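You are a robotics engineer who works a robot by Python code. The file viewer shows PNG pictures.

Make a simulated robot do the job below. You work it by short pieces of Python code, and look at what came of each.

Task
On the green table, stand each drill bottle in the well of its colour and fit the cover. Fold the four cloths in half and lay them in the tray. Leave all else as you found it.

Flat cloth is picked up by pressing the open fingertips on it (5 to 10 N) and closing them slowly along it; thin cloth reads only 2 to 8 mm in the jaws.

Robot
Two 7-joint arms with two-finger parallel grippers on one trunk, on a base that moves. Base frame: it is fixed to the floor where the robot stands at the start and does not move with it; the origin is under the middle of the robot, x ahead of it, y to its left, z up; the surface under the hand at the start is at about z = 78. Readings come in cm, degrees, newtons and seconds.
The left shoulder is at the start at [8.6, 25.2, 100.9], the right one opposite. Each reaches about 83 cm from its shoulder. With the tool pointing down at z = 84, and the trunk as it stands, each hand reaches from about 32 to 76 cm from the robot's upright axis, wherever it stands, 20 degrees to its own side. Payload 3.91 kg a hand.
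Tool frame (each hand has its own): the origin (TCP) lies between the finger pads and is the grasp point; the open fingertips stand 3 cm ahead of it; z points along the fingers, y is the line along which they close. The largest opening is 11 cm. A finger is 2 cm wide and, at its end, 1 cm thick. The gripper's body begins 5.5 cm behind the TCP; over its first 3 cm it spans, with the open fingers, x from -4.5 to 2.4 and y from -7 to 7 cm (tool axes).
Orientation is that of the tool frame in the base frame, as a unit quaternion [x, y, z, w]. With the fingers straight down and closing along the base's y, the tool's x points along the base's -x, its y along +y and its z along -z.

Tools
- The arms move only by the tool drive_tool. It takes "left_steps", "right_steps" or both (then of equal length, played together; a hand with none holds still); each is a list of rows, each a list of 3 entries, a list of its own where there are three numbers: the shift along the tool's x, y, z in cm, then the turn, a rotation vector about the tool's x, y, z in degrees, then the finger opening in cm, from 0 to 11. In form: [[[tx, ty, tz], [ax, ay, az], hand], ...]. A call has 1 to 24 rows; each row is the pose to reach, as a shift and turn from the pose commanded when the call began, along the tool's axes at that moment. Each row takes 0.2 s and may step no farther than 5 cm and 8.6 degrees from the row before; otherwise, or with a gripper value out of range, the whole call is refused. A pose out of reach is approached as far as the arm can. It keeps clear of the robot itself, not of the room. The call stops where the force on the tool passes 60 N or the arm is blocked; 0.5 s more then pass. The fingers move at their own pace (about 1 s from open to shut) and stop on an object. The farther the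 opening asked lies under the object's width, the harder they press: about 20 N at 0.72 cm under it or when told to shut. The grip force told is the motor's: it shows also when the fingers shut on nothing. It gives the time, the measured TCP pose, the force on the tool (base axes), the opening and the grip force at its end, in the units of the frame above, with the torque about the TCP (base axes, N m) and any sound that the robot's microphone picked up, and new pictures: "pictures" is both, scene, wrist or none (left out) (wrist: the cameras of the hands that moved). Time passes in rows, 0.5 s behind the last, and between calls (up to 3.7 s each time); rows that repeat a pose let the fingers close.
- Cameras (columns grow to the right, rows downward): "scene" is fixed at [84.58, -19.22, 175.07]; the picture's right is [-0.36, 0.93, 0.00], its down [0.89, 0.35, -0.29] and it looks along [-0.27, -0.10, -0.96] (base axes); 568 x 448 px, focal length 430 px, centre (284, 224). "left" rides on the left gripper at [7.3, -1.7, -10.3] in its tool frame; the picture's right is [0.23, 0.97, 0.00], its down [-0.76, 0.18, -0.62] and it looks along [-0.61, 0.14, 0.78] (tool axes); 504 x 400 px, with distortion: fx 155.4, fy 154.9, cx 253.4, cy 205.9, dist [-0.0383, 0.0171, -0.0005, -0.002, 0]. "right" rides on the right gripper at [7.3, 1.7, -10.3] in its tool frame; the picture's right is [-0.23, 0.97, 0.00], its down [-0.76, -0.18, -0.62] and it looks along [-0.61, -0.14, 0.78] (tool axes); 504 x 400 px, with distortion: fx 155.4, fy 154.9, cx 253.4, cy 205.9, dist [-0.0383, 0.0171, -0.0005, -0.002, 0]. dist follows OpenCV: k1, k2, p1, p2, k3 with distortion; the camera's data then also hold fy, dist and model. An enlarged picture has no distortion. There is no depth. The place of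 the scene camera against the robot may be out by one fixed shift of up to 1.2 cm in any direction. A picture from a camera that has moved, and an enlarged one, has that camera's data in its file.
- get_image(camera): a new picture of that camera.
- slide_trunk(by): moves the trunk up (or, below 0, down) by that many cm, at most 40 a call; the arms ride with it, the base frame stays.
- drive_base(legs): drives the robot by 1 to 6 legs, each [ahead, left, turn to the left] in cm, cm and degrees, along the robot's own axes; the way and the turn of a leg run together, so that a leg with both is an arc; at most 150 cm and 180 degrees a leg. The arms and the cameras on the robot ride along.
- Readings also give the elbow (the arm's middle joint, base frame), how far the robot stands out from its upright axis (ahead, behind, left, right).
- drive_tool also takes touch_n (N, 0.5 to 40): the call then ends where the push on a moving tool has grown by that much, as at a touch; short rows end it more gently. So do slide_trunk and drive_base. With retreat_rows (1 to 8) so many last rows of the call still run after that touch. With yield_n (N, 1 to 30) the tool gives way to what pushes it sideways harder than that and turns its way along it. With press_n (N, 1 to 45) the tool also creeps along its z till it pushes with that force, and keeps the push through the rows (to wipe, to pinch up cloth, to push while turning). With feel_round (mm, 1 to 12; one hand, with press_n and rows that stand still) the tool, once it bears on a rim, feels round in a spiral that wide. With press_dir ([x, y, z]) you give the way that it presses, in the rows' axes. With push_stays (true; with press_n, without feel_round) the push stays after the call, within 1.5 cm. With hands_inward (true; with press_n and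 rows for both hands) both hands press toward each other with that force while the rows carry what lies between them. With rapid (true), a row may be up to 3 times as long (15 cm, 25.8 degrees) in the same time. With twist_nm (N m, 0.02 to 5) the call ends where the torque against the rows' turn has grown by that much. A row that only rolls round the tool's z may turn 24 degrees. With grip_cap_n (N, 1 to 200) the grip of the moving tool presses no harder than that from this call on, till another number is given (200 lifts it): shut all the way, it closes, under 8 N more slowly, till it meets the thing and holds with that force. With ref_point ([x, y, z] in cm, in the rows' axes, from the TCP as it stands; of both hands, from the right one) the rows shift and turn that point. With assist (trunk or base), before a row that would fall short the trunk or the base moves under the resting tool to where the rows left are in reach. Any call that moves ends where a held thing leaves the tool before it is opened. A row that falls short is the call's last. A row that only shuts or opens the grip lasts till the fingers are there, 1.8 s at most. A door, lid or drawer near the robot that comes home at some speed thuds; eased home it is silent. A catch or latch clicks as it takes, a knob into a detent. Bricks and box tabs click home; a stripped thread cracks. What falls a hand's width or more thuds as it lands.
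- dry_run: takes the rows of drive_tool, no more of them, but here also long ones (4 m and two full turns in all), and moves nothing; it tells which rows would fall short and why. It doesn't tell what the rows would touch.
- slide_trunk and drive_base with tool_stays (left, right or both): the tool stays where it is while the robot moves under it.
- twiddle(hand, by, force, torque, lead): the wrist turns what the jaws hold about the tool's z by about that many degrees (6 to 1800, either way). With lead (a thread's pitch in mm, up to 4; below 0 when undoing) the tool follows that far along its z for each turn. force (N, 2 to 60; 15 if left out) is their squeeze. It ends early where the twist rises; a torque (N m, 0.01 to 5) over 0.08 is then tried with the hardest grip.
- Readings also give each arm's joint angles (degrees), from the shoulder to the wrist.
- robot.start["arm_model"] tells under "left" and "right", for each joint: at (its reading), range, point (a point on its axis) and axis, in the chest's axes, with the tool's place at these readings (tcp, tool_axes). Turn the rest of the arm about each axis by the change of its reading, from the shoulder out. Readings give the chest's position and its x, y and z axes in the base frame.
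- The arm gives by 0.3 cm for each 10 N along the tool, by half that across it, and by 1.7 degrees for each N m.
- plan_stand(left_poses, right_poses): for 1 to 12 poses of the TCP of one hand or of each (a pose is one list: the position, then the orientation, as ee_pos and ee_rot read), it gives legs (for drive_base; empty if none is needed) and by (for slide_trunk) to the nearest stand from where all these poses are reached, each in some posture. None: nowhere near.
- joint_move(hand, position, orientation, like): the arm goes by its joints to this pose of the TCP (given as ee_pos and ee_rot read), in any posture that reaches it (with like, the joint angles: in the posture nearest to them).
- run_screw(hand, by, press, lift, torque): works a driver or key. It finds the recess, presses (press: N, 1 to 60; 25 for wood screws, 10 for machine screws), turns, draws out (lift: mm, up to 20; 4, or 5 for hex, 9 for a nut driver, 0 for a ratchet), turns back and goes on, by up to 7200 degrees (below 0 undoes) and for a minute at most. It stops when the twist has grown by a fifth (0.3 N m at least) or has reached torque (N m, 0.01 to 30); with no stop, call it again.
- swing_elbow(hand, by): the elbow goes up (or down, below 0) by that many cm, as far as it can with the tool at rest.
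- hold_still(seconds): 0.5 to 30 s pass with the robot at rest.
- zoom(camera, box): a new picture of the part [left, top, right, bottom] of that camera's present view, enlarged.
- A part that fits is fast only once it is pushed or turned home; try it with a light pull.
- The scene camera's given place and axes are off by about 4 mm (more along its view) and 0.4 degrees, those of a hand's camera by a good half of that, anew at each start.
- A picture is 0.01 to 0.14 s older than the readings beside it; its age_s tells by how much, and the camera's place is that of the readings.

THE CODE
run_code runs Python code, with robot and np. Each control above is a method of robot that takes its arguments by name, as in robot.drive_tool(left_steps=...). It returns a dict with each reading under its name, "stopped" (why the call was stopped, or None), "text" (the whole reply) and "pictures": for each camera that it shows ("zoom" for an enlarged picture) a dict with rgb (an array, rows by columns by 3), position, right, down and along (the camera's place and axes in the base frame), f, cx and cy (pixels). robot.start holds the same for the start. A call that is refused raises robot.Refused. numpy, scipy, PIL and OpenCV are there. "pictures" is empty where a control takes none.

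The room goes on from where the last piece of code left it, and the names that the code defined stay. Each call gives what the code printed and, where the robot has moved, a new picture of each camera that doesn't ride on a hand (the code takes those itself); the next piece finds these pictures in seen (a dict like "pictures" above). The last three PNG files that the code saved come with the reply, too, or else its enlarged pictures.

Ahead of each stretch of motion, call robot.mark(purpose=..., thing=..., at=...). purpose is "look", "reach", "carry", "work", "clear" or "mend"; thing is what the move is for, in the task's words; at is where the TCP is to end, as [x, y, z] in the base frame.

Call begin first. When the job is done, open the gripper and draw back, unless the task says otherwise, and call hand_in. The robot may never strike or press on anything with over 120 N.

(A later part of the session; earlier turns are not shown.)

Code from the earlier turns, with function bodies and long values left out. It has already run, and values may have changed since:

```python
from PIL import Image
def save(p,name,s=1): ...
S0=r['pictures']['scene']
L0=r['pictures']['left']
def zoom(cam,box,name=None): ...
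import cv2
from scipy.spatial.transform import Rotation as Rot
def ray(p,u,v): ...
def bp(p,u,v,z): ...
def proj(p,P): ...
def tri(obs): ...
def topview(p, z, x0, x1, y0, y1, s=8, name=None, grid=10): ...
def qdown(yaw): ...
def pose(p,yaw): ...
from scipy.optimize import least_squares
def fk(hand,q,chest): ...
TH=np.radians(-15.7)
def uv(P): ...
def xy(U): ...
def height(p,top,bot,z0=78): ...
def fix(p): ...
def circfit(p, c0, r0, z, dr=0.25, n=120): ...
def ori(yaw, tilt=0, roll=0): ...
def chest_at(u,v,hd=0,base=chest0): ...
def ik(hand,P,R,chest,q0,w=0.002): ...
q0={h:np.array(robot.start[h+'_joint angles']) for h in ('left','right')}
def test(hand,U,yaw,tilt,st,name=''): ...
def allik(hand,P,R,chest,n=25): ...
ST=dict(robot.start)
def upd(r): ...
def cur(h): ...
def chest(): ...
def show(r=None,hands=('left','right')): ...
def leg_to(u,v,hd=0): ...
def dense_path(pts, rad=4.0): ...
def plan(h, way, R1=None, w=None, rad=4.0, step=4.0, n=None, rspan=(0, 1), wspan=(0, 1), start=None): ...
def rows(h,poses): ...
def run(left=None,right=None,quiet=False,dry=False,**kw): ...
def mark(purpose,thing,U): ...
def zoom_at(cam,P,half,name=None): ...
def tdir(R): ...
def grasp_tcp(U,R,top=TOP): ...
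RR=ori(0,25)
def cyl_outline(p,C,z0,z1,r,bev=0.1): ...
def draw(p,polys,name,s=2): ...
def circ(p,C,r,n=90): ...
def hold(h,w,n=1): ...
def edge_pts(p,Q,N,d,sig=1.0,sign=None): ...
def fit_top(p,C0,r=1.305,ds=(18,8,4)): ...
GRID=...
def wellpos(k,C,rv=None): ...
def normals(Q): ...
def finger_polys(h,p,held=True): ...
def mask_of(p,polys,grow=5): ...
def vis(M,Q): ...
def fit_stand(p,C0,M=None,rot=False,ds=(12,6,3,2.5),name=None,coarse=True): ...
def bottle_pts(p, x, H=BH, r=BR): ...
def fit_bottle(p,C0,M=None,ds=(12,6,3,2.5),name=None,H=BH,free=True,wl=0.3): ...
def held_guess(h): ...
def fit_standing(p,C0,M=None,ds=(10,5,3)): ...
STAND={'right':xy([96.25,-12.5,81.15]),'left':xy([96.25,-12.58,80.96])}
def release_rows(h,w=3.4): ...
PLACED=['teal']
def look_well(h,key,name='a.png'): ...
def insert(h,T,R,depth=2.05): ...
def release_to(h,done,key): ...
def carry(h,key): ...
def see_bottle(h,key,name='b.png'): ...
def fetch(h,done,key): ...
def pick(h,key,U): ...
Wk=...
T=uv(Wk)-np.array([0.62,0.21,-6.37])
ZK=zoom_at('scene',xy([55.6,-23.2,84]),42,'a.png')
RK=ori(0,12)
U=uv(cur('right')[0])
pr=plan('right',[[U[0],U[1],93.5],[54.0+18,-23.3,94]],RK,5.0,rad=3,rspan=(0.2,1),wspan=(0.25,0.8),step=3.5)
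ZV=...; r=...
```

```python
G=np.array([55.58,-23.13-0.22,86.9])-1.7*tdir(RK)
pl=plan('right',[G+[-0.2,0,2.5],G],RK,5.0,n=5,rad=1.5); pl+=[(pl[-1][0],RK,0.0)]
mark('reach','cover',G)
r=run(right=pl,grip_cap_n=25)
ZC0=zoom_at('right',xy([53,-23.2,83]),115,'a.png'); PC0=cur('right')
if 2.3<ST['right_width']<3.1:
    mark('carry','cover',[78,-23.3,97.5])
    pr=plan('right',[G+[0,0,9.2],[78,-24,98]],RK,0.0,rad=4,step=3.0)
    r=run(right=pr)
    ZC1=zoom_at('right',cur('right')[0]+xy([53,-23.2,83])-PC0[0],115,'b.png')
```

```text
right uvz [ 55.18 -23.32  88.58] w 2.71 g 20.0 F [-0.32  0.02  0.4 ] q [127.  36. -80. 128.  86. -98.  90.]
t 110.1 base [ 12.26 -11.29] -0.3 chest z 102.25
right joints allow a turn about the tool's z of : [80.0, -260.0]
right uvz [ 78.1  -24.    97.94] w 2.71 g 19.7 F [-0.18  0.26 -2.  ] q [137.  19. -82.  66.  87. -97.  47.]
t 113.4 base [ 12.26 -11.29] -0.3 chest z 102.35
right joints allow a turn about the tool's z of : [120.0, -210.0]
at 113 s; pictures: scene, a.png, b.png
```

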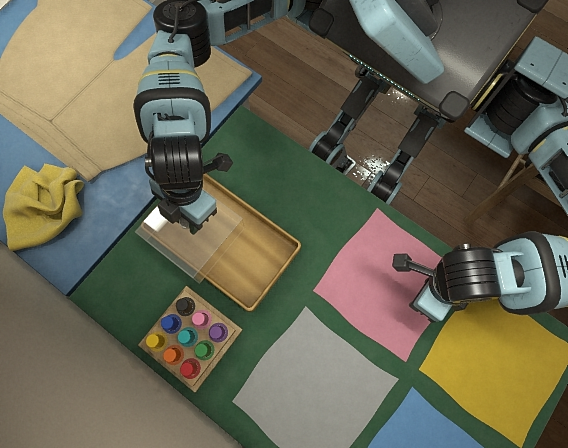

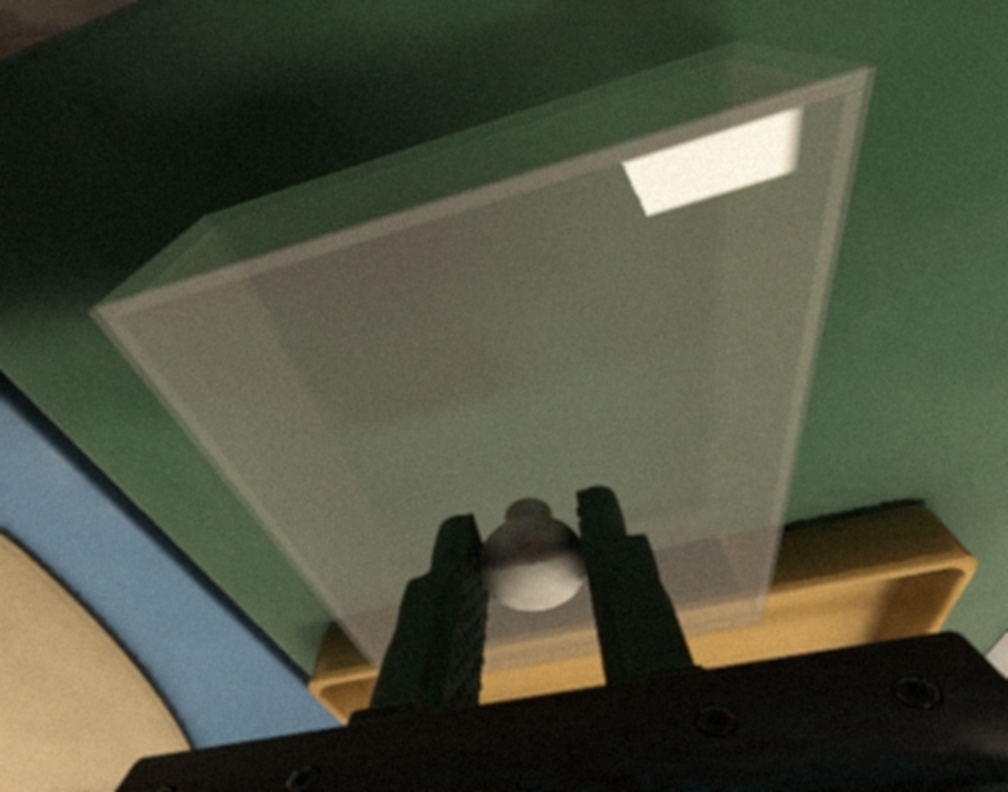

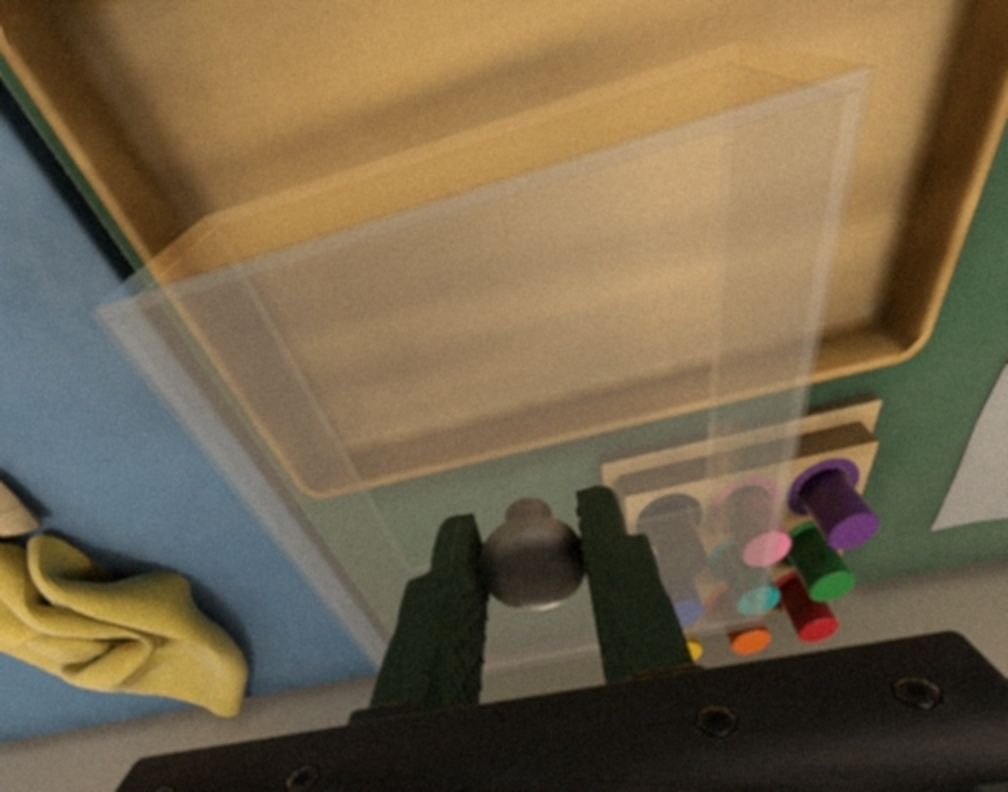

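```python
S=fix(robot.get_image(camera='scene')['pictures']['scene'])
Lc=robot.get_image(camera='left')['pictures']['left']; save(Lc,'b.png',2)
ZF=fix(zoom('scene',[420,60,568,330])); save(ZF,'a.png',2)
print('foot scene',uv(bp(S,470,218,0)))
for n,c in [('a',(385,81)),('b',(341,27)),('white1',(398,94)),('white2',(387,116)),('w3',(455,152)),('w4',(440,164)),('g1',(165,66)),('g2',(150,30))]: print(n,uv(bp(L0,*c,0)))
topview(L0,0,-80,120,-60,200,4,'c.png',grid=20);
```

```text
foot scene [-5.37 35.61  0.  ]
a [-3.06 74.19  0.  ]
b [-4.98 36.5   0.  ]
white1 [-3.09 86.5   0.  ]
white2 [ 6.82 91.66  0.  ]
w3 [ -2.34 155.92  -0.  ]
w4 [  7.04 157.35   0.  ]
g1 [ 50.64 -35.87   0.  ]
g2 [ 40.76 -44.05   0.  ]
at 113 s; pictures: b.png, a.png, c.png
```

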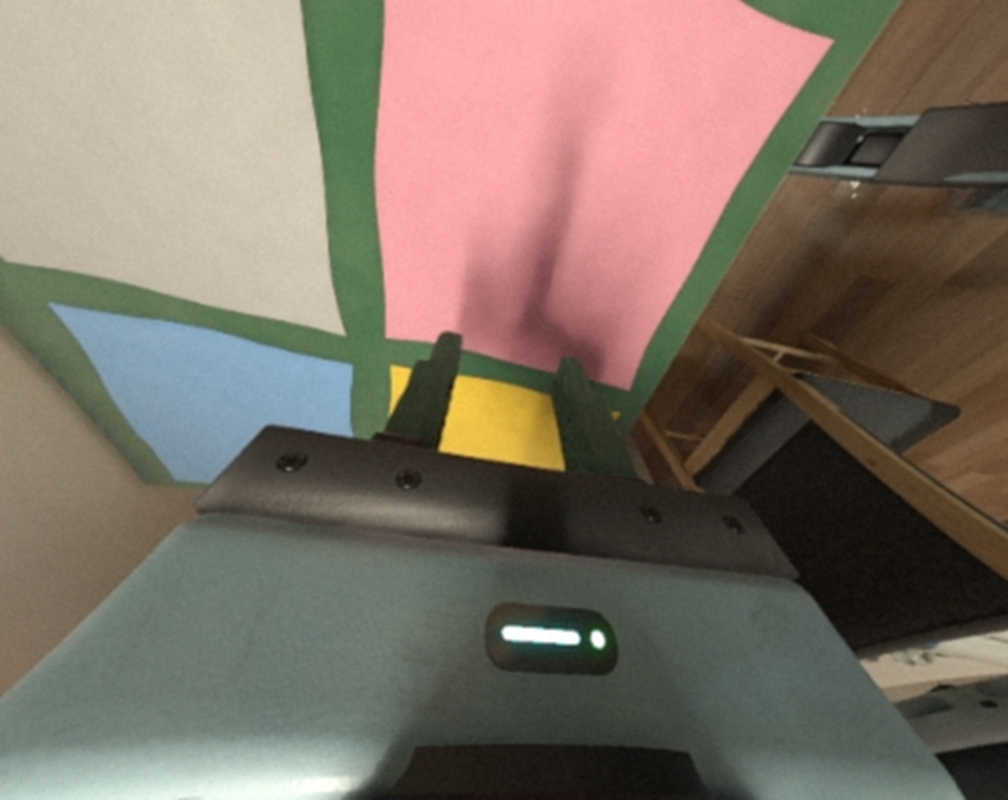

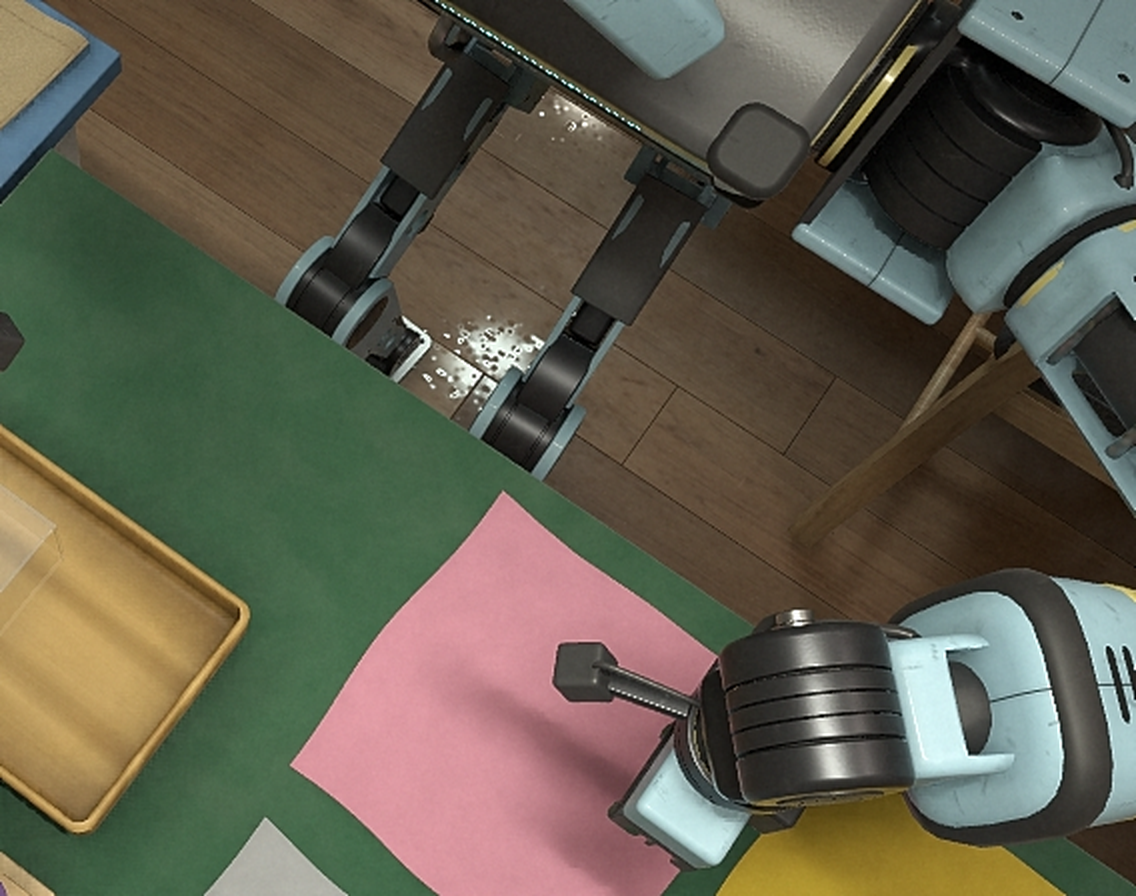

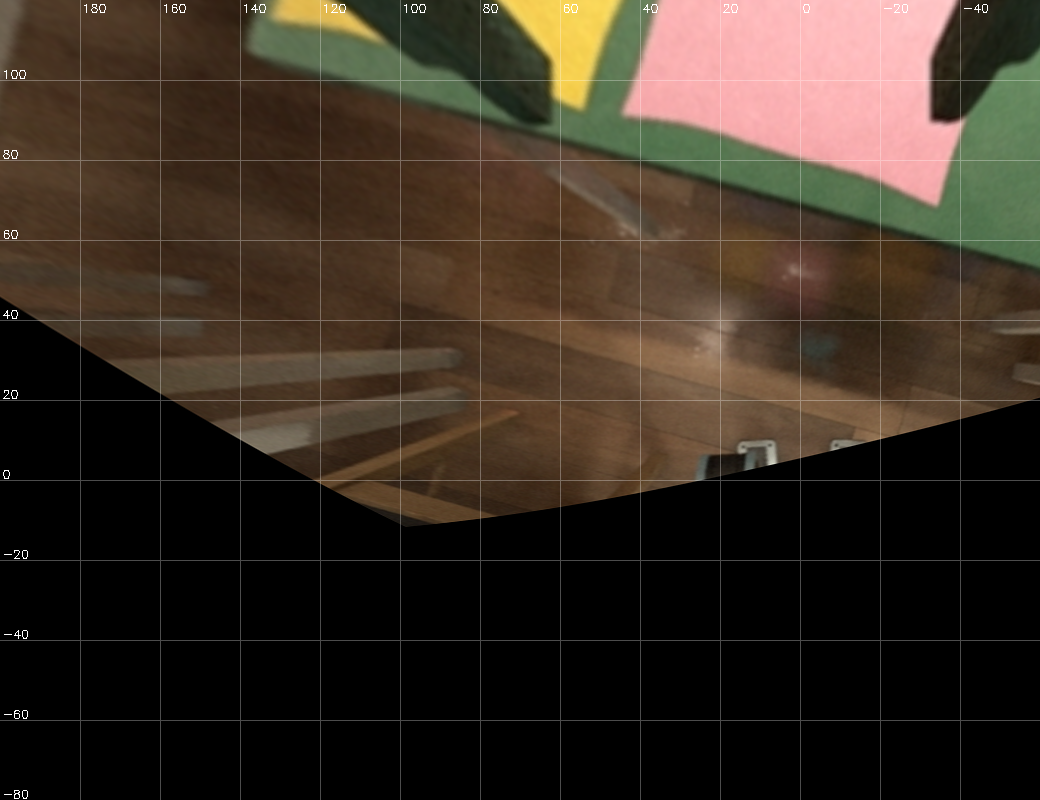

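```python
def plane(p,a,b):
    n=np.cross(ray(p,*a),ray(p,*b)); return n/np.linalg.norm(n),p['position']
n1,o1=plane(ZF,(805/2,535/2),(1020/2,362/2))
for c in [(705,320),(800,392),(900,478),(1000,555)]:
    d=ray(Lc,c[0]/2,c[1]/2); t=((o1-Lc['position'])@n1)/(d@n1); print(c,uv(Lc['position']+t*d))
mark('carry','cover',[95.6,-12.6,89.5])
r=upd(robot.drive_base(legs=[[16.8,11.3,0]]));show(r)
ZC2=zoom_at('right',xy([93,-12.6,84]),110,'a.png')
Lc2=robot.get_image(camera='left')['pictures']['left']; save(Lc2,'b.png',2)
```

```text
(705, 320) [ 947.   -269.14 1301.49]
(800, 392) [11.39 29.55 64.72]
(900, 478) [46.06 18.9  97.11]
(1000, 555) [ 50.37  17.57 101.25]
left uvz [78.92 31.42 94.81] w 4.58 g 0.1 F [ 0.32 -0.02  0.  ] q [144.  59. -92. 106. -77. 100. -42.]
right uvz [ 94.99 -12.72  97.89] w 2.71 g 19.9 F [ 0.19  0.05 -2.2 ] q [137.  19. -82.  66.  87. -97.  47.]
t 115.4 base [29.    0.31] -0.3 chest z 102.36
at 115 s; pictures: scene, a.png, b.png
```

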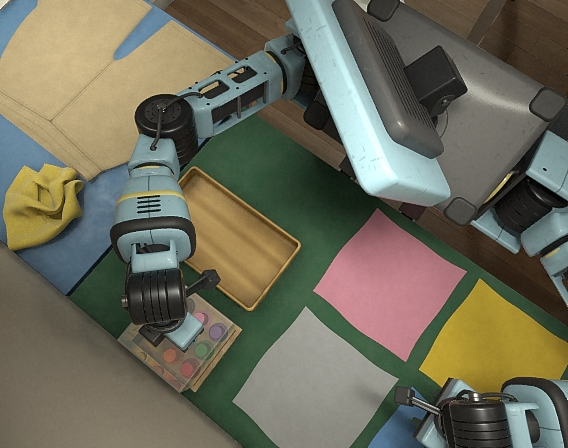

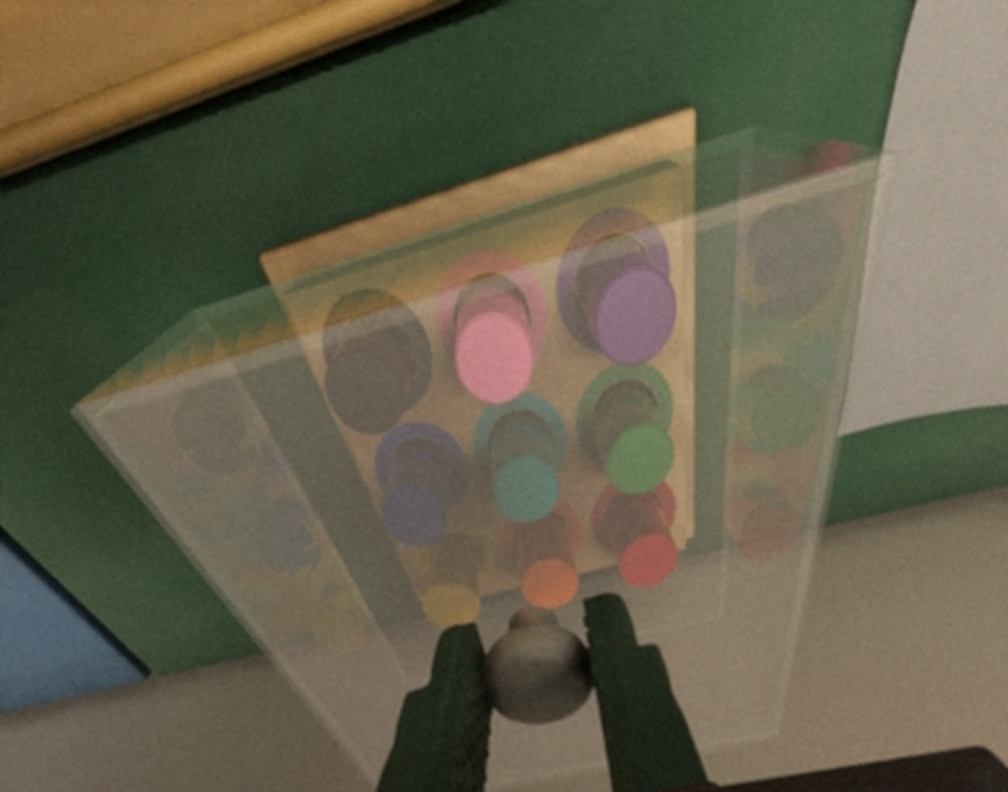

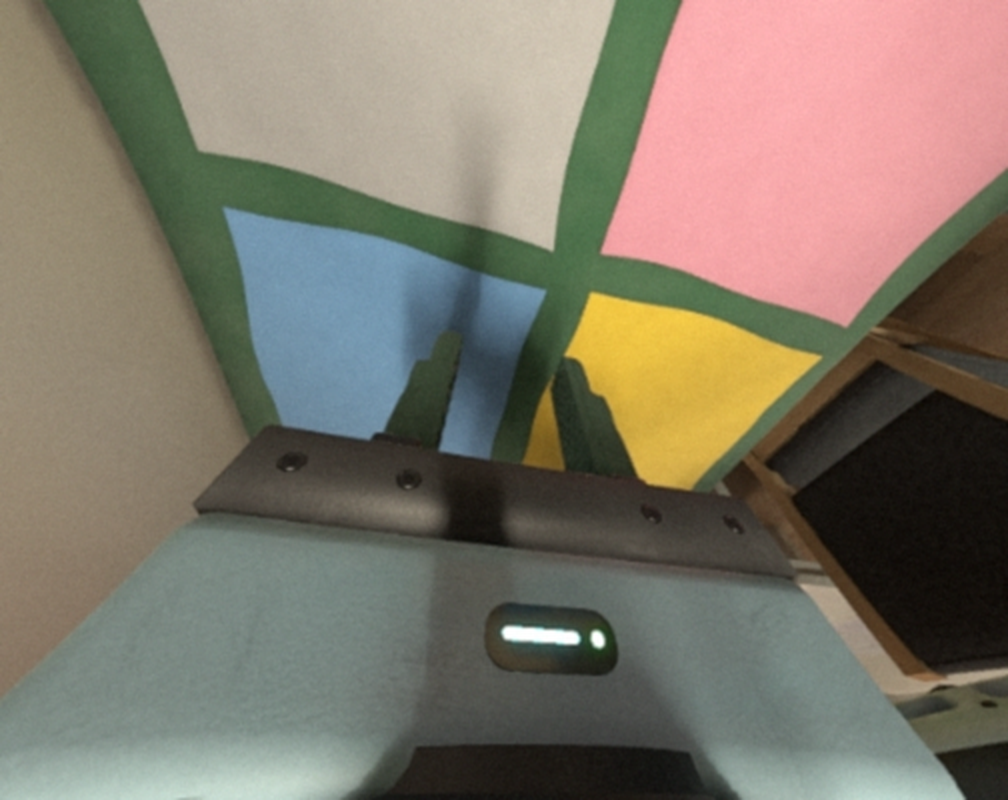

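```python
CW=7.5;CHt=6.7
def cover_pts(x):
    Rm=Rot.from_euler('z',np.degrees(TH)+x[5],degrees=True)*Rot.from_euler('yx',[x[3],x[4]],degrees=True)
    L={'tNR':(-CW,-CW,CHt),'tNL':(-CW,CW,CHt),'bNR':(-CW,-CW,0),'bNL':(-CW,CW,0),'tFL':(CW,CW,CHt),'tFR':(CW,-CW,CHt),'bFL':(CW,CW,0),'bFR':(CW,-CW,0),'knob':(0,0,CHt+1.85)}
    return {k:xy(x[:3])+Rm.apply(v) for k,v in L.items()}
def fit_cover(p,obs,x0):
    f=least_squares(lambda x:np.concatenate([proj(p,cover_pts(x)[k])[0]-np.array(c)/2 for k,c in obs.items()]),x0)
    return f.x,np.round(f.fun,1)
print(fit_cover(ZC0,{'tNR':(90,312),'tNL':(876,68),'bNR':(205,215),'bNL':(738,42),'tFL':(761,622),'knob':(532,563)},[55.6,-23,78.3,0,0,0]),uv(PC0[0]))
xc,e=fit_cover(ZC2,{'tNR':(71,409),'tNL':(894,153),'bNR':(192,312),'bNL':(752,128),'tFL':(778,735),'knob':(539,674)},[95.4,-12.5,87.6,0,0,0]);print(xc,e,uv(cur('right')[0]))
def bottles_mask(p,C): return [cyl_outline(p,wellpos(k,C),C[2],C[2]+4.1,1.4) for k in GRID]
xs,e,n=fit_stand(ZC2,STAND['right'],mask_of(ZC2,finger_polys('right',ZC2)+bottles_mask(ZC2,STAND['right']),3),rot=True,name='a.png');print(uv(xs[:3]),xs[3:],e,n)
for z in (79.0,79.2,79.4):
    A=uv(bp(ZC2,261/2,258/2,z));B=uv(bp(ZC2,695/2,108/2,z));d=B-A;print(A,B,np.linalg.norm(d),np.degrees(np.arctan2(-d[0],d[1])))
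```

```text
(array([ 55.6 , -23.15,  78.27,   0.27,  -0.45,  -0.2 ]), array([ 0.2, -0.4, -0.7,  0.4, -2.1,  1.9,  2.4,  0. ,  0.2,  0.5,  0.2,
       -2.3])) [ 55.18 -23.32  88.58]
[ 95.38 -12.58  87.55   0.22  -0.85   0.39] [ 0.7  0.2 -0.   0.1 -2.1  1.2  1.5  0.2  0.2  1.  -0.6 -2.6] [ 94.99 -12.72  97.89]
[ 95.17 -11.94  82.15] [ 7.66 -3.37  0.06] 1.05 217
[ 88.06 -20.55  79.  ] [87.84 -4.51 79.  ] 16.041152002661757 0.7852280920884788
[ 88.04 -20.48  79.2 ] [87.82 -4.56 79.2 ] 15.92440417149246 0.7852280920885151
[ 88.03 -20.41  79.4 ] [87.81 -4.61 79.4 ] 15.807656340323158 0.7852280920883976
at 115 s; pictures: a.png
```

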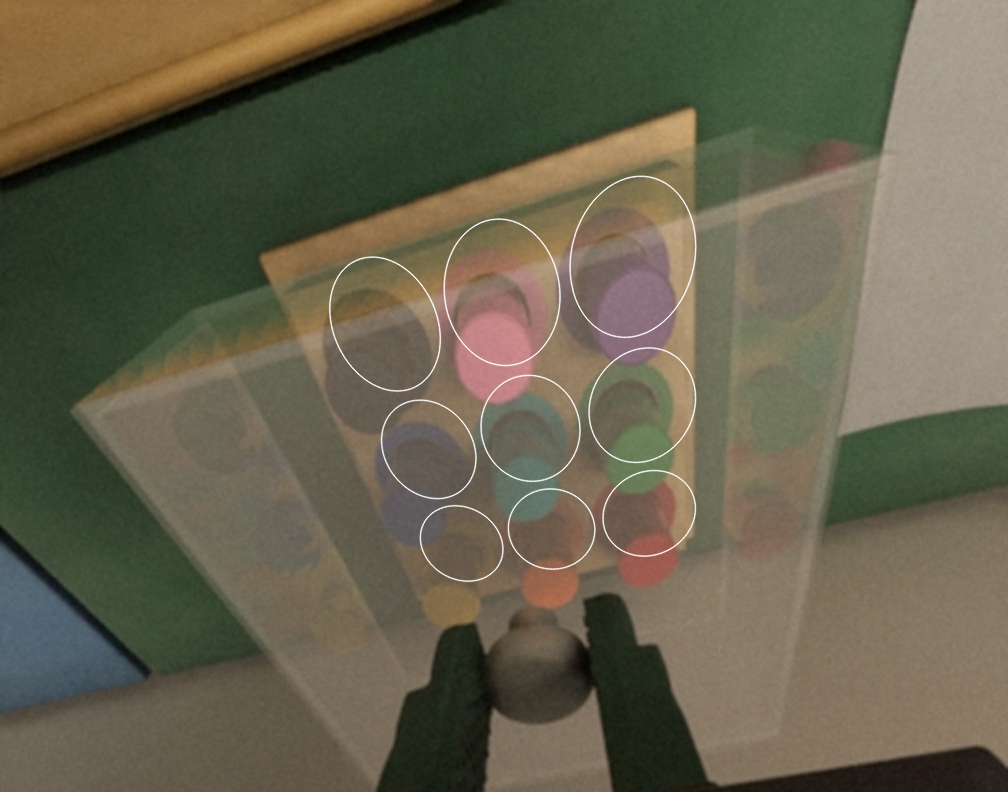

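```python
RK2=ori(0.1,12)
P,R=cur('right');U=uv(P)
RK2=Rot.from_euler('z',0.35,degrees=True)*R
T=U+[0.55,0.15,-5.35]
r=run(right=plan('right',[T+[0,0,3.8],T],RK2,0.0,rad=1,n=7))
ZC3=zoom_at('right',cur('right')[0]+xy([93,-12.6,84])-P,110,'a.png')
ZC4=zoom_at('right',xy([88.5,-19.5,81]),28,'b.png')
ZC5=zoom_at('right',xy([88.5,-5.5,81]),36,'c.png')
```

```text
right uvz [ 95.52 -12.52  92.53] w 2.71 g 20.5 F [-0.05  0.19 -1.9 ] q [132.  20. -83.  69.  83. -93.  48.]
t 117.1 base [29.02  0.33] -0.3 chest z 102.36
right joints allow a turn about the tool's z of : [120.0, -220.0]
at 117 s; pictures: scene, a.png, b.png, c.png
```

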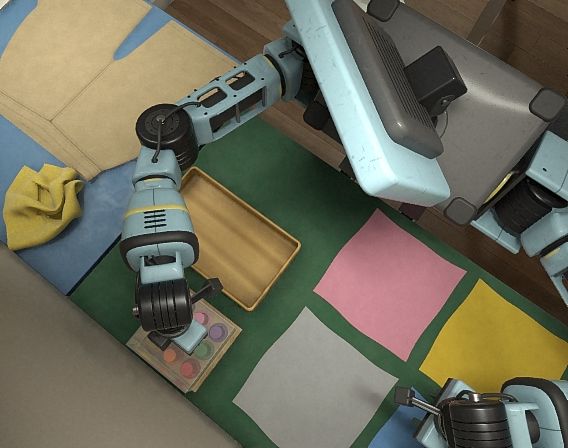

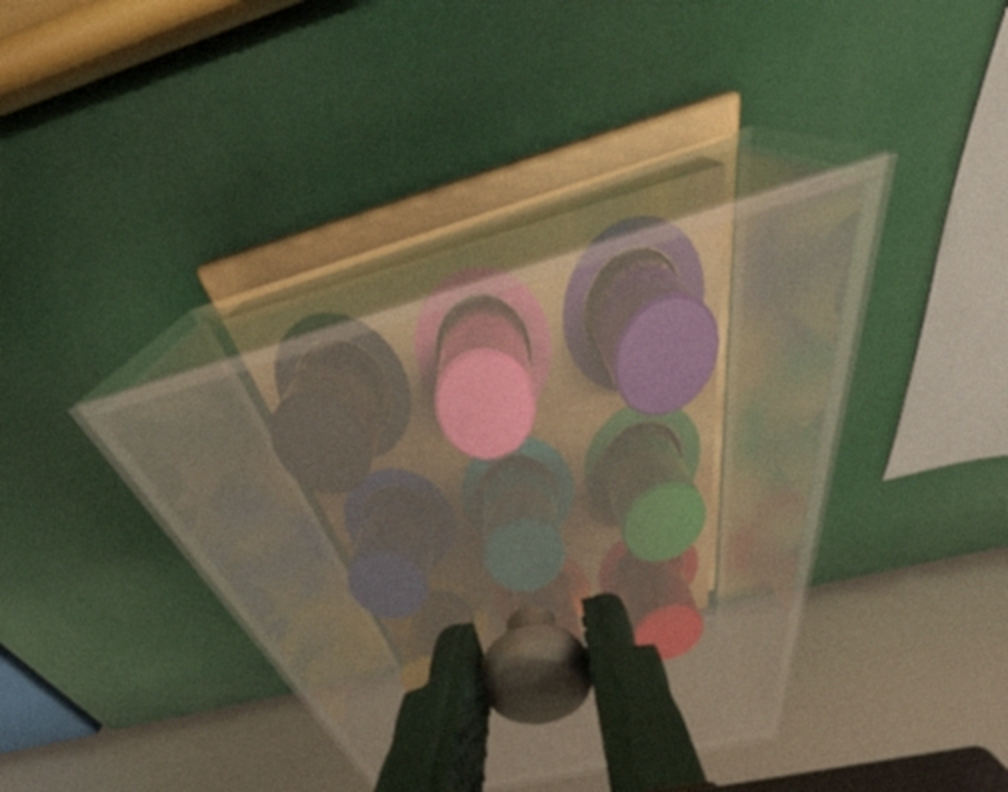

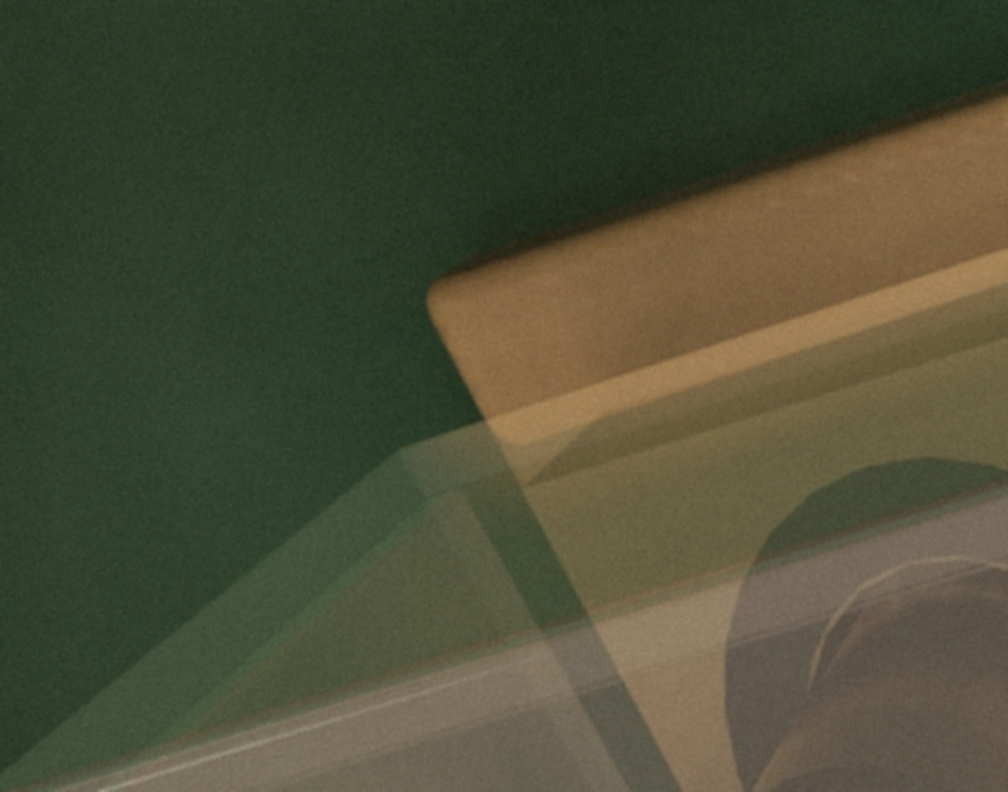

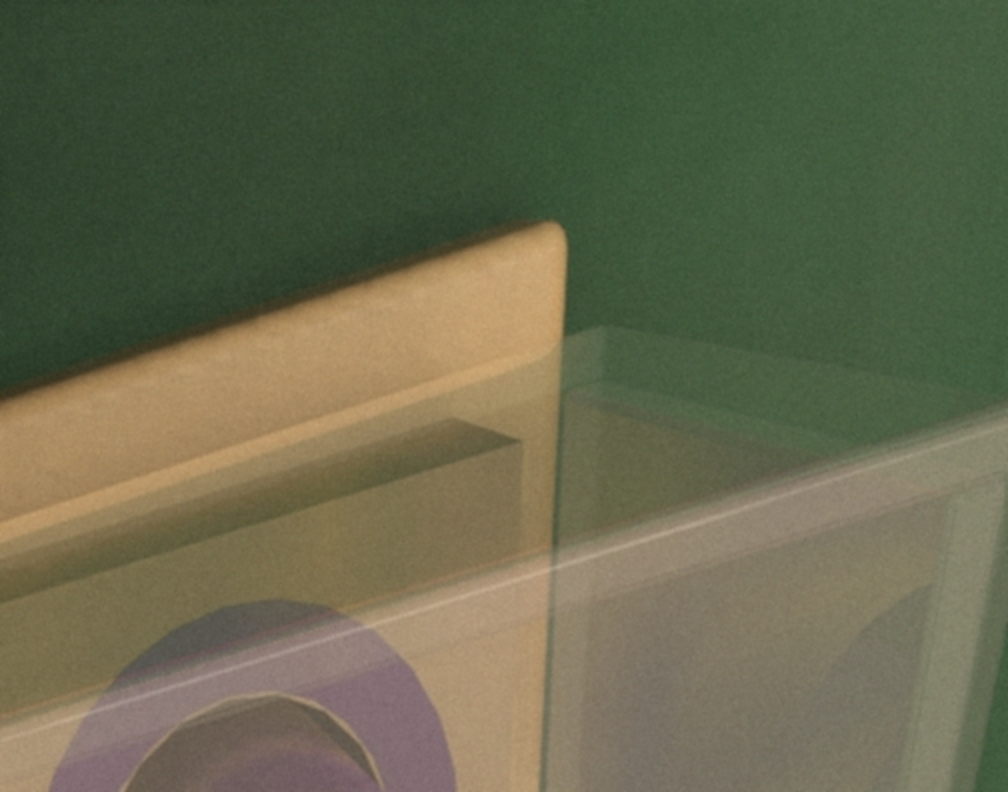

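```python
for zb in (81.2,81.35):
    A=uv(bp(ZC4,524/2,487/2,zb));B=uv(bp(ZC5,521/2,440/2,zb));print('block',A,B,np.linalg.norm(B-A))
for zc in (82.1,82.25):
    A=uv(bp(ZC4,402/2,448/2,zc));B=uv(bp(ZC5,604/2,325/2,zc));print('cover outer',A,B,np.linalg.norm(B-A))
    A=uv(bp(ZC4,462/2,491/2,zc));B=uv(bp(ZC5,566/2,393/2,zc));print('cover inner',A,B,np.linalg.norm(B-A))
xc,e=fit_cover(ZC3,{'tNR':(68,409),'tNL':(895,152),'bNR':(191,311),'bNL':(751,127),'tFL':(777,735),'knob':(537,674)},[95.4,-12.5,82.2,0,0,0]);print(xc,e)
```

```text
block [ 89.01 -19.61  81.2 ] [88.85 -5.38 81.2 ] 14.23024389752841
block [ 88.99 -19.54  81.35] [88.84 -5.42 81.35] 14.123088446492805
cover outer [ 88.5 -19.9  82.1] [88.24 -5.04 82.1 ] 14.868659618326502
cover inner [ 88.81 -19.66  82.1 ] [88.55 -5.3  82.1 ] 14.361983459934152
cover outer [ 88.48 -19.83  82.25] [88.22 -5.08 82.25] 14.751398895784487
cover inner [ 88.79 -19.59  82.25] [88.53 -5.34 82.25] 14.248718606149188
[ 95.9  -12.36  82.22   0.26  -0.73   0.93] [ 1.   0.  -0.3  0.1 -2.6  1.3  1.8  0.1  0.1  1.3 -0.3 -2.4]
at 117 s; pictures: none, as the robot has not moved
```

```python
P,R=cur('right');U=uv(P)
R3=Rot.from_euler('z',-0.35,degrees=True)*R
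ps=[];z=0
while z<3.3:
    z+=0.25 if (z<1.25 or z>2.2) else 0.4
    ps.append((xy(U+[0.06,0,-z]),R3,0.0))
r=run(right=ps,touch_n=6)
print('went',U[2]-uv(cur('right')[0])[2])
ZC3=zoom_at('right',cur('right')[0]+xy([-2,0,-13]),110,'a.png')
ZC4=zoom_at('right',xy([88.5,-19.5,80]),32,'b.png')
ZC5=zoom_at('right',xy([88.5,-5.5,80]),40,'c.png')
```

```text
STOPPED: stopped in row 12 (right hand): the force on the tool changed by as much as was asked; the commanded pose now lies on the row's line, as far along as the tool got
right uvz [ 95.62 -12.57  89.93] w 2.71 g 19.6 F [-0.22  0.04 -1.4 ] q [130.  20. -84.  70.  82. -90.  49.]
t 120.0 base [29.02  0.33] -0.3 chest z 102.33
right joints allow a turn about the tool's z of : [120.0, -220.0]
stopped in row 12 (right hand) : the force on the tool changed by as much as was asked; the commanded pose now lies on the row's line, as far along as the tool got
went 2.5999999999999943
at 120 s; pictures: scene, a.png, b.png, c.png
```

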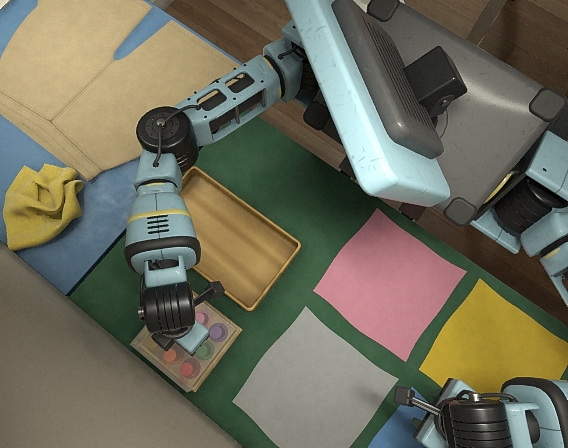

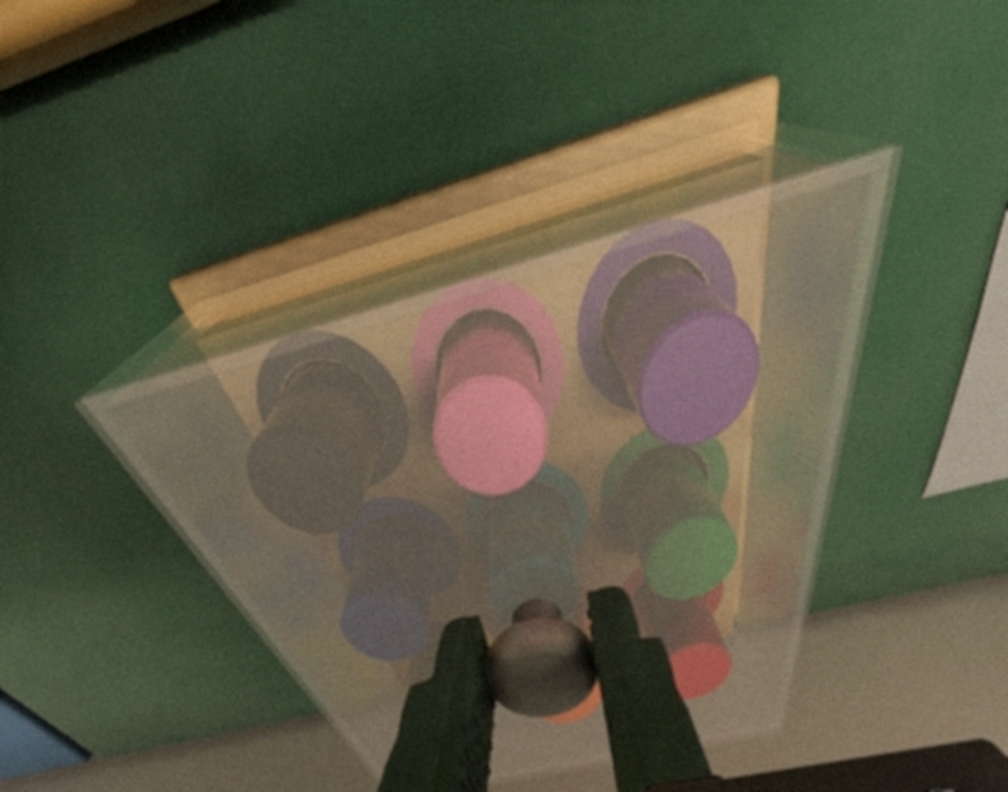

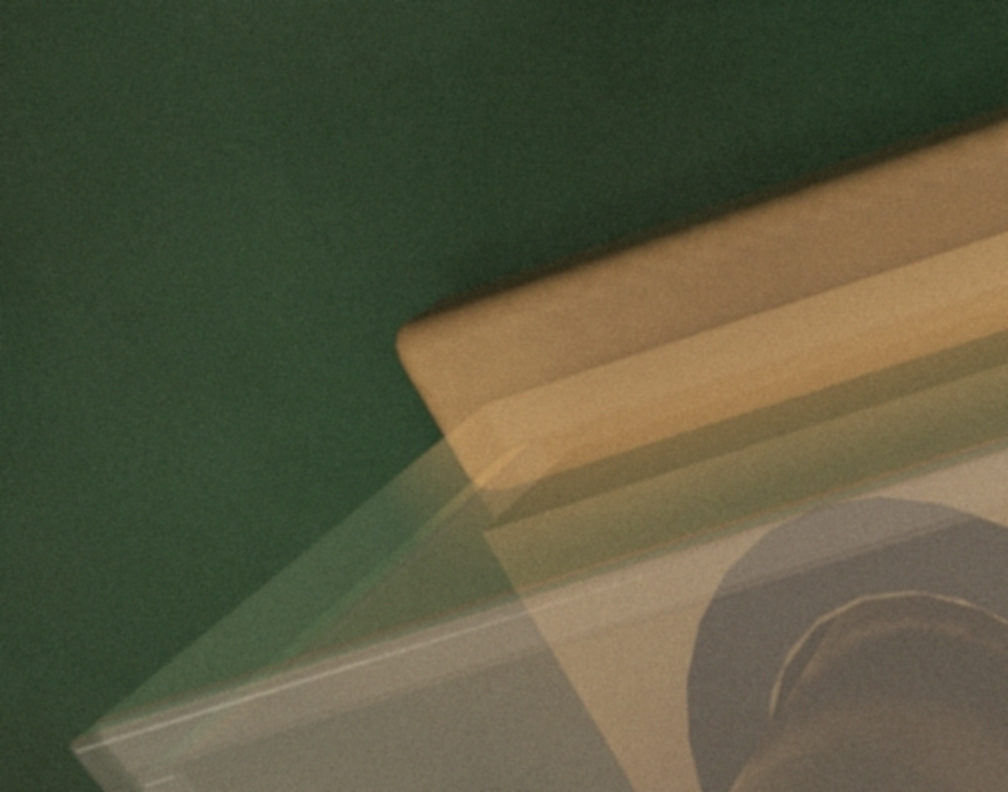

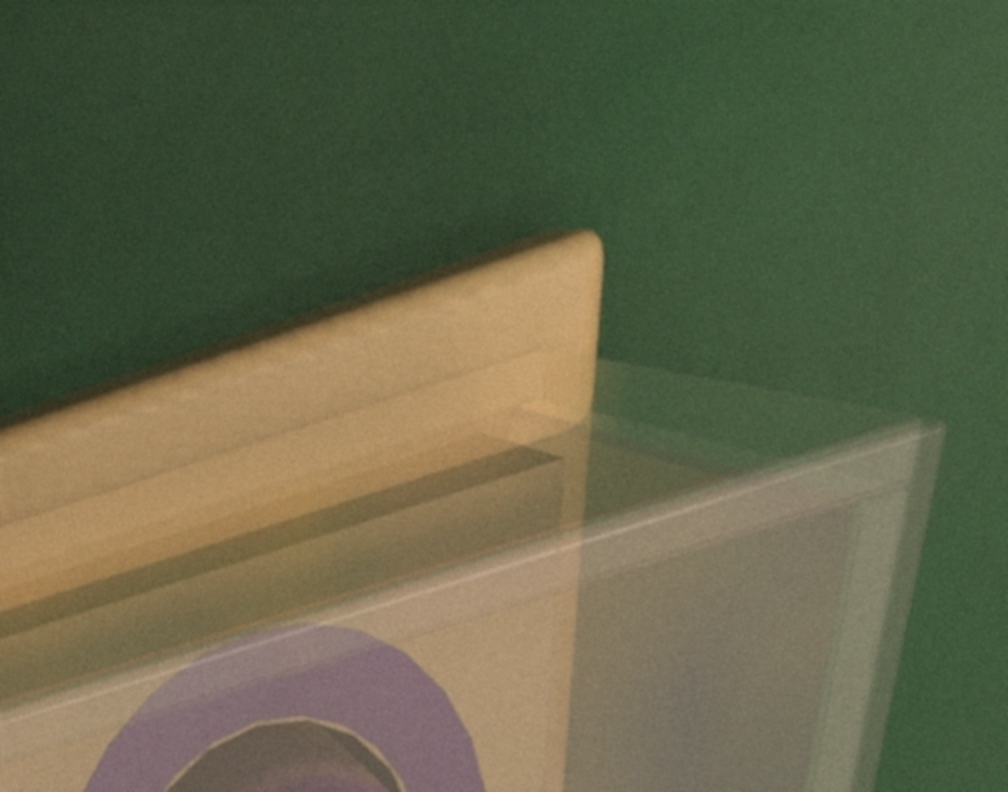

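```python
P,R=cur('right');U=uv(P)
mark('work','cover',U-[0,0,0.5])
r=run(right=hold('right',0.0,5),press_n=10,press_dir=[float(x) for x in R.inv().apply([0,0,-1])])
print(r['text'])
ZC4=zoom_at('right',xy([88.5,-19.5,80]),32,'b.png')
ZC5=zoom_at('right',xy([88.5,-5.5,80]),40,'c.png')
```

```text
right uvz [ 95.56 -12.59  89.9 ] w 2.71 g 19.7 F [2.19 0.72 8.4 ] q [130.  20. -84.  70.  82. -90.  49.]
t 121.1 base [29.03  0.33] -0.2 chest z 102.34
left_mean force : [0.08, -0.15, -0.3]
right_mean force : [1.22, -0.38, 6.21]
right joints allow a turn about the tool's z of : [120.0, -220.0]
time: 121.1
left_ee_pos: [84.44, 8.94, 94.85]
left_ee_rot: [-0.602, 0.799, -0.003, -0.002]
left_wrist_force: [0.0, -0.3, -0.3]
left_mean force: [0.08, -0.15, -0.3]
left_moment: [0.05, 0.0, 0.01]
left_width: 4.58
left_gripper_force: 0.0
left_joint angles: [143.5, 58.7, -91.6, 105.9, -76.6, 100.5, -41.7]
left_elbow: [68.79, 34.82, 107.39]
right_ee_pos: [88.59, -37.98, 89.9]
right_ee_rot: [0.132, 0.985, -0.014, 0.105]
right_wrist_force: [2.3, 0.1, 8.4]
right_mean force: [1.22, -0.38, 6.21]
right_moment: [-0.11, -0.02, 0.0]
right_width: 2.71
right_gripper_force: 19.7
right_joint angles: [129.5, 20.5, -84.2, 70.4, 82.2, -90.3, 49.0]
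right_elbow: [57.99, -51.58, 103.9]
right joints allow a turn about the tool's z of: [120.0, -220.0]
trunk travel left (down, up): [-27.2, 24.3]
robot x, y, heading: [28.04, -7.54, -15.9]
stands out: [70.0, 32.0, 59.0, 41.0]
chest position: [34.8, -9.64, 102.34]
chest axes: [[0.7872, -0.2236, -0.5747], [0.2731, 0.962, -0.0002], [0.5529, -0.1568, 0.8184]]
at 121 s; pictures: scene, b.png, c.png
```

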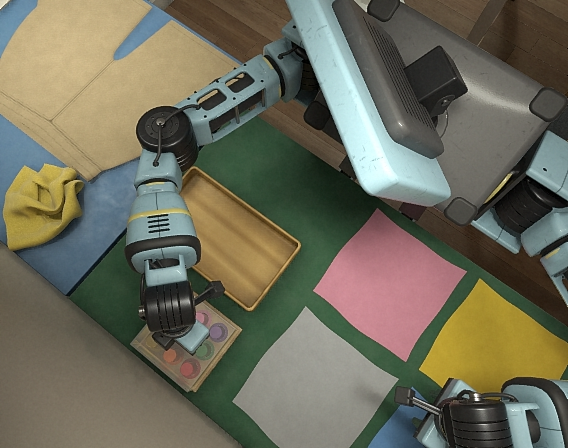

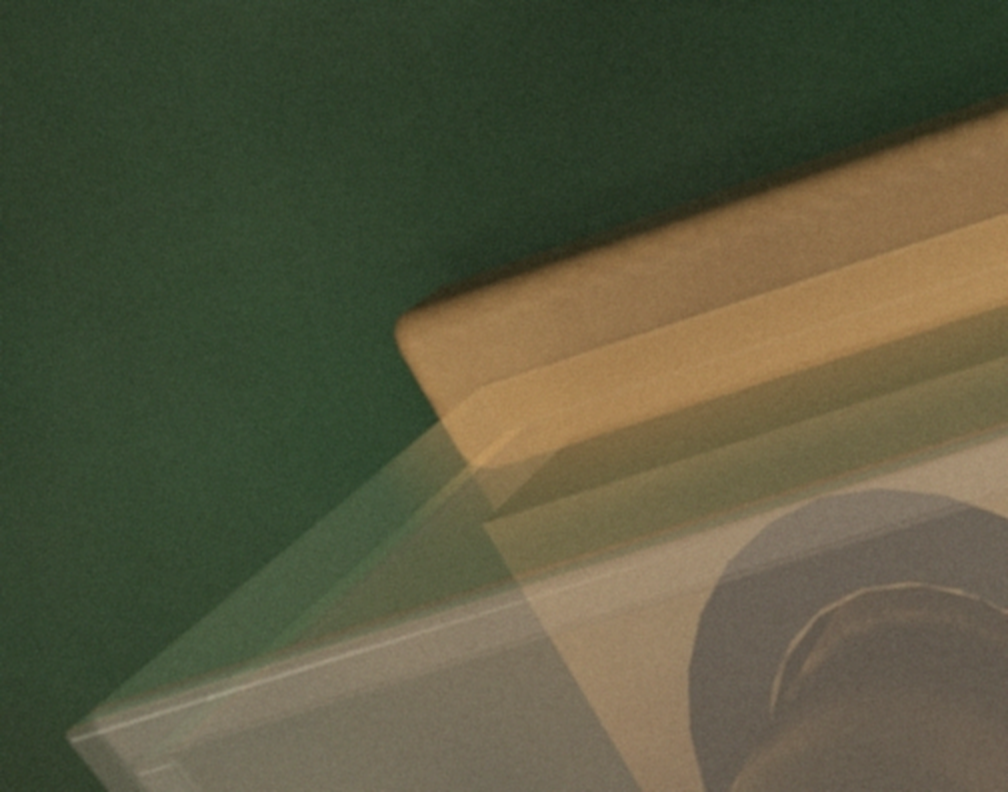

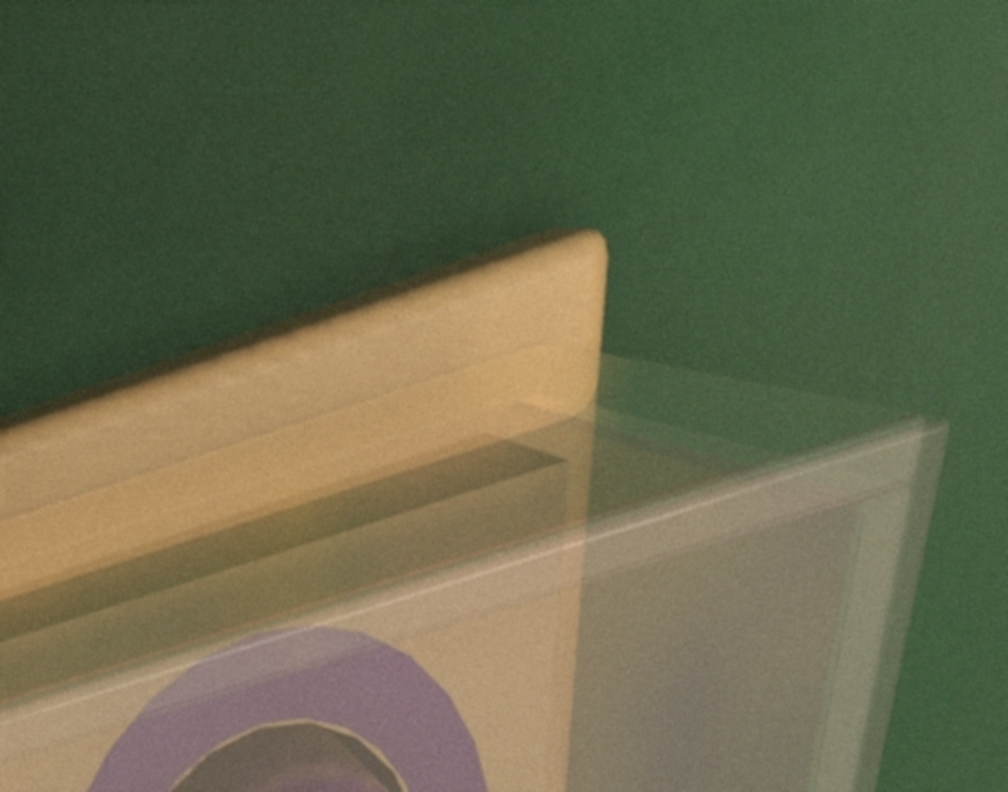

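```python
def solve_z(a,b,L):
    zs=np.arange(77,90,0.01); e=[abs(np.linalg.norm(bp(ZC4,a[0]/2,a[1]/2,z)-bp(ZC5,b[0]/2,b[1]/2,z))-L) for z in zs]; z=zs[np.argmin(e)]
    return uv(bp(ZC4,a[0]/2,a[1]/2,z)),uv(bp(ZC5,b[0]/2,b[1]/2,z))
print('block top',solve_z((486,523),(567,461),14.1))
print('block foot',solve_z((558,452),(487,433),14.1))
print('cover rim',solve_z((483,386),(547,342),14.95))
print('cover top',solve_z((66,737),(949,426),14.95))
```

```text
block top (array([ 89.02, -19.5 ,  81.41]), array([88.87, -5.4 , 81.41]))
block foot (array([ 89.04, -19.58,  79.47]), array([88.83, -5.48, 79.47]))
cover rim (array([ 88.53, -19.93,  79.36]), array([88.4 , -4.98, 79.36]))
cover top (array([ 88.57, -19.9 ,  86.48]), array([88.43, -4.95, 86.48]))
at 121 s; pictures: none, as the robot has not moved
```

```python
def topuv(p,z,u0,u1,v0,v1,s=10,name=None,grid=5):
    us=u1-(np.arange(int((u1-u0)*s))+.5)/s; vs=v1-(np.arange(int((v1-v0)*s))+.5)/s
    Uu,V=np.meshgrid(us,vs,indexing='ij')
    P=np.stack([Uu.ravel()*np.cos(TH)-V.ravel()*np.sin(TH),Uu.ravel()*np.sin(TH)+V.ravel()*np.cos(TH),np.full(Uu.size,z)],1)
    q=proj(p,P).astype(np.float32)
    D=P-p['position']; bad=(D@p['along'])<0.3*np.linalg.norm(D,axis=1); q[bad]=-100
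    im=np.ascontiguousarray(cv2.remap(p['rgb'],q[:,0].reshape(Uu.shape),q[:,1].reshape(Uu.shape),cv2.INTER_CUBIC))
    raw=im.copy()
    if grid:
        ov=im.copy()
        for x in np.arange(np.ceil(u0/grid)*grid,u1,grid):
            r=int((u1-x)*s); cv2.line(ov,(0,r),(im.shape[1],r),(255,255,255),1)
            for I in (im,ov): cv2.putText(I,'%g'%x,(2,r-2),0,0.4,(255,255,255),1)
        for y in np.arange(np.ceil(v0/grid)*grid,v1,grid):
            c=int((v1-y)*s); cv2.line(ov,(c,0),(c,im.shape[0]),(255,255,255),1)
            for I in (im,ov): cv2.putText(I,'%g'%y,(c+2,12),0,0.4,(255,255,255),1)
        im=cv2.addWeighted(im,0.75,ov,0.25,0)
    if name: Image.fromarray(im).save(name)
    return raw
topuv(fix(S0),78.1,40,110,-45,62,11,'a.png')
topuv(Lc2,77.9,40,110,-5,62,11,'b.png')
topuv(Lc,77.9,40,110,-5,62,11,'c.png');
```

```text
at 121 s; pictures: a.png, b.png, c.png
```

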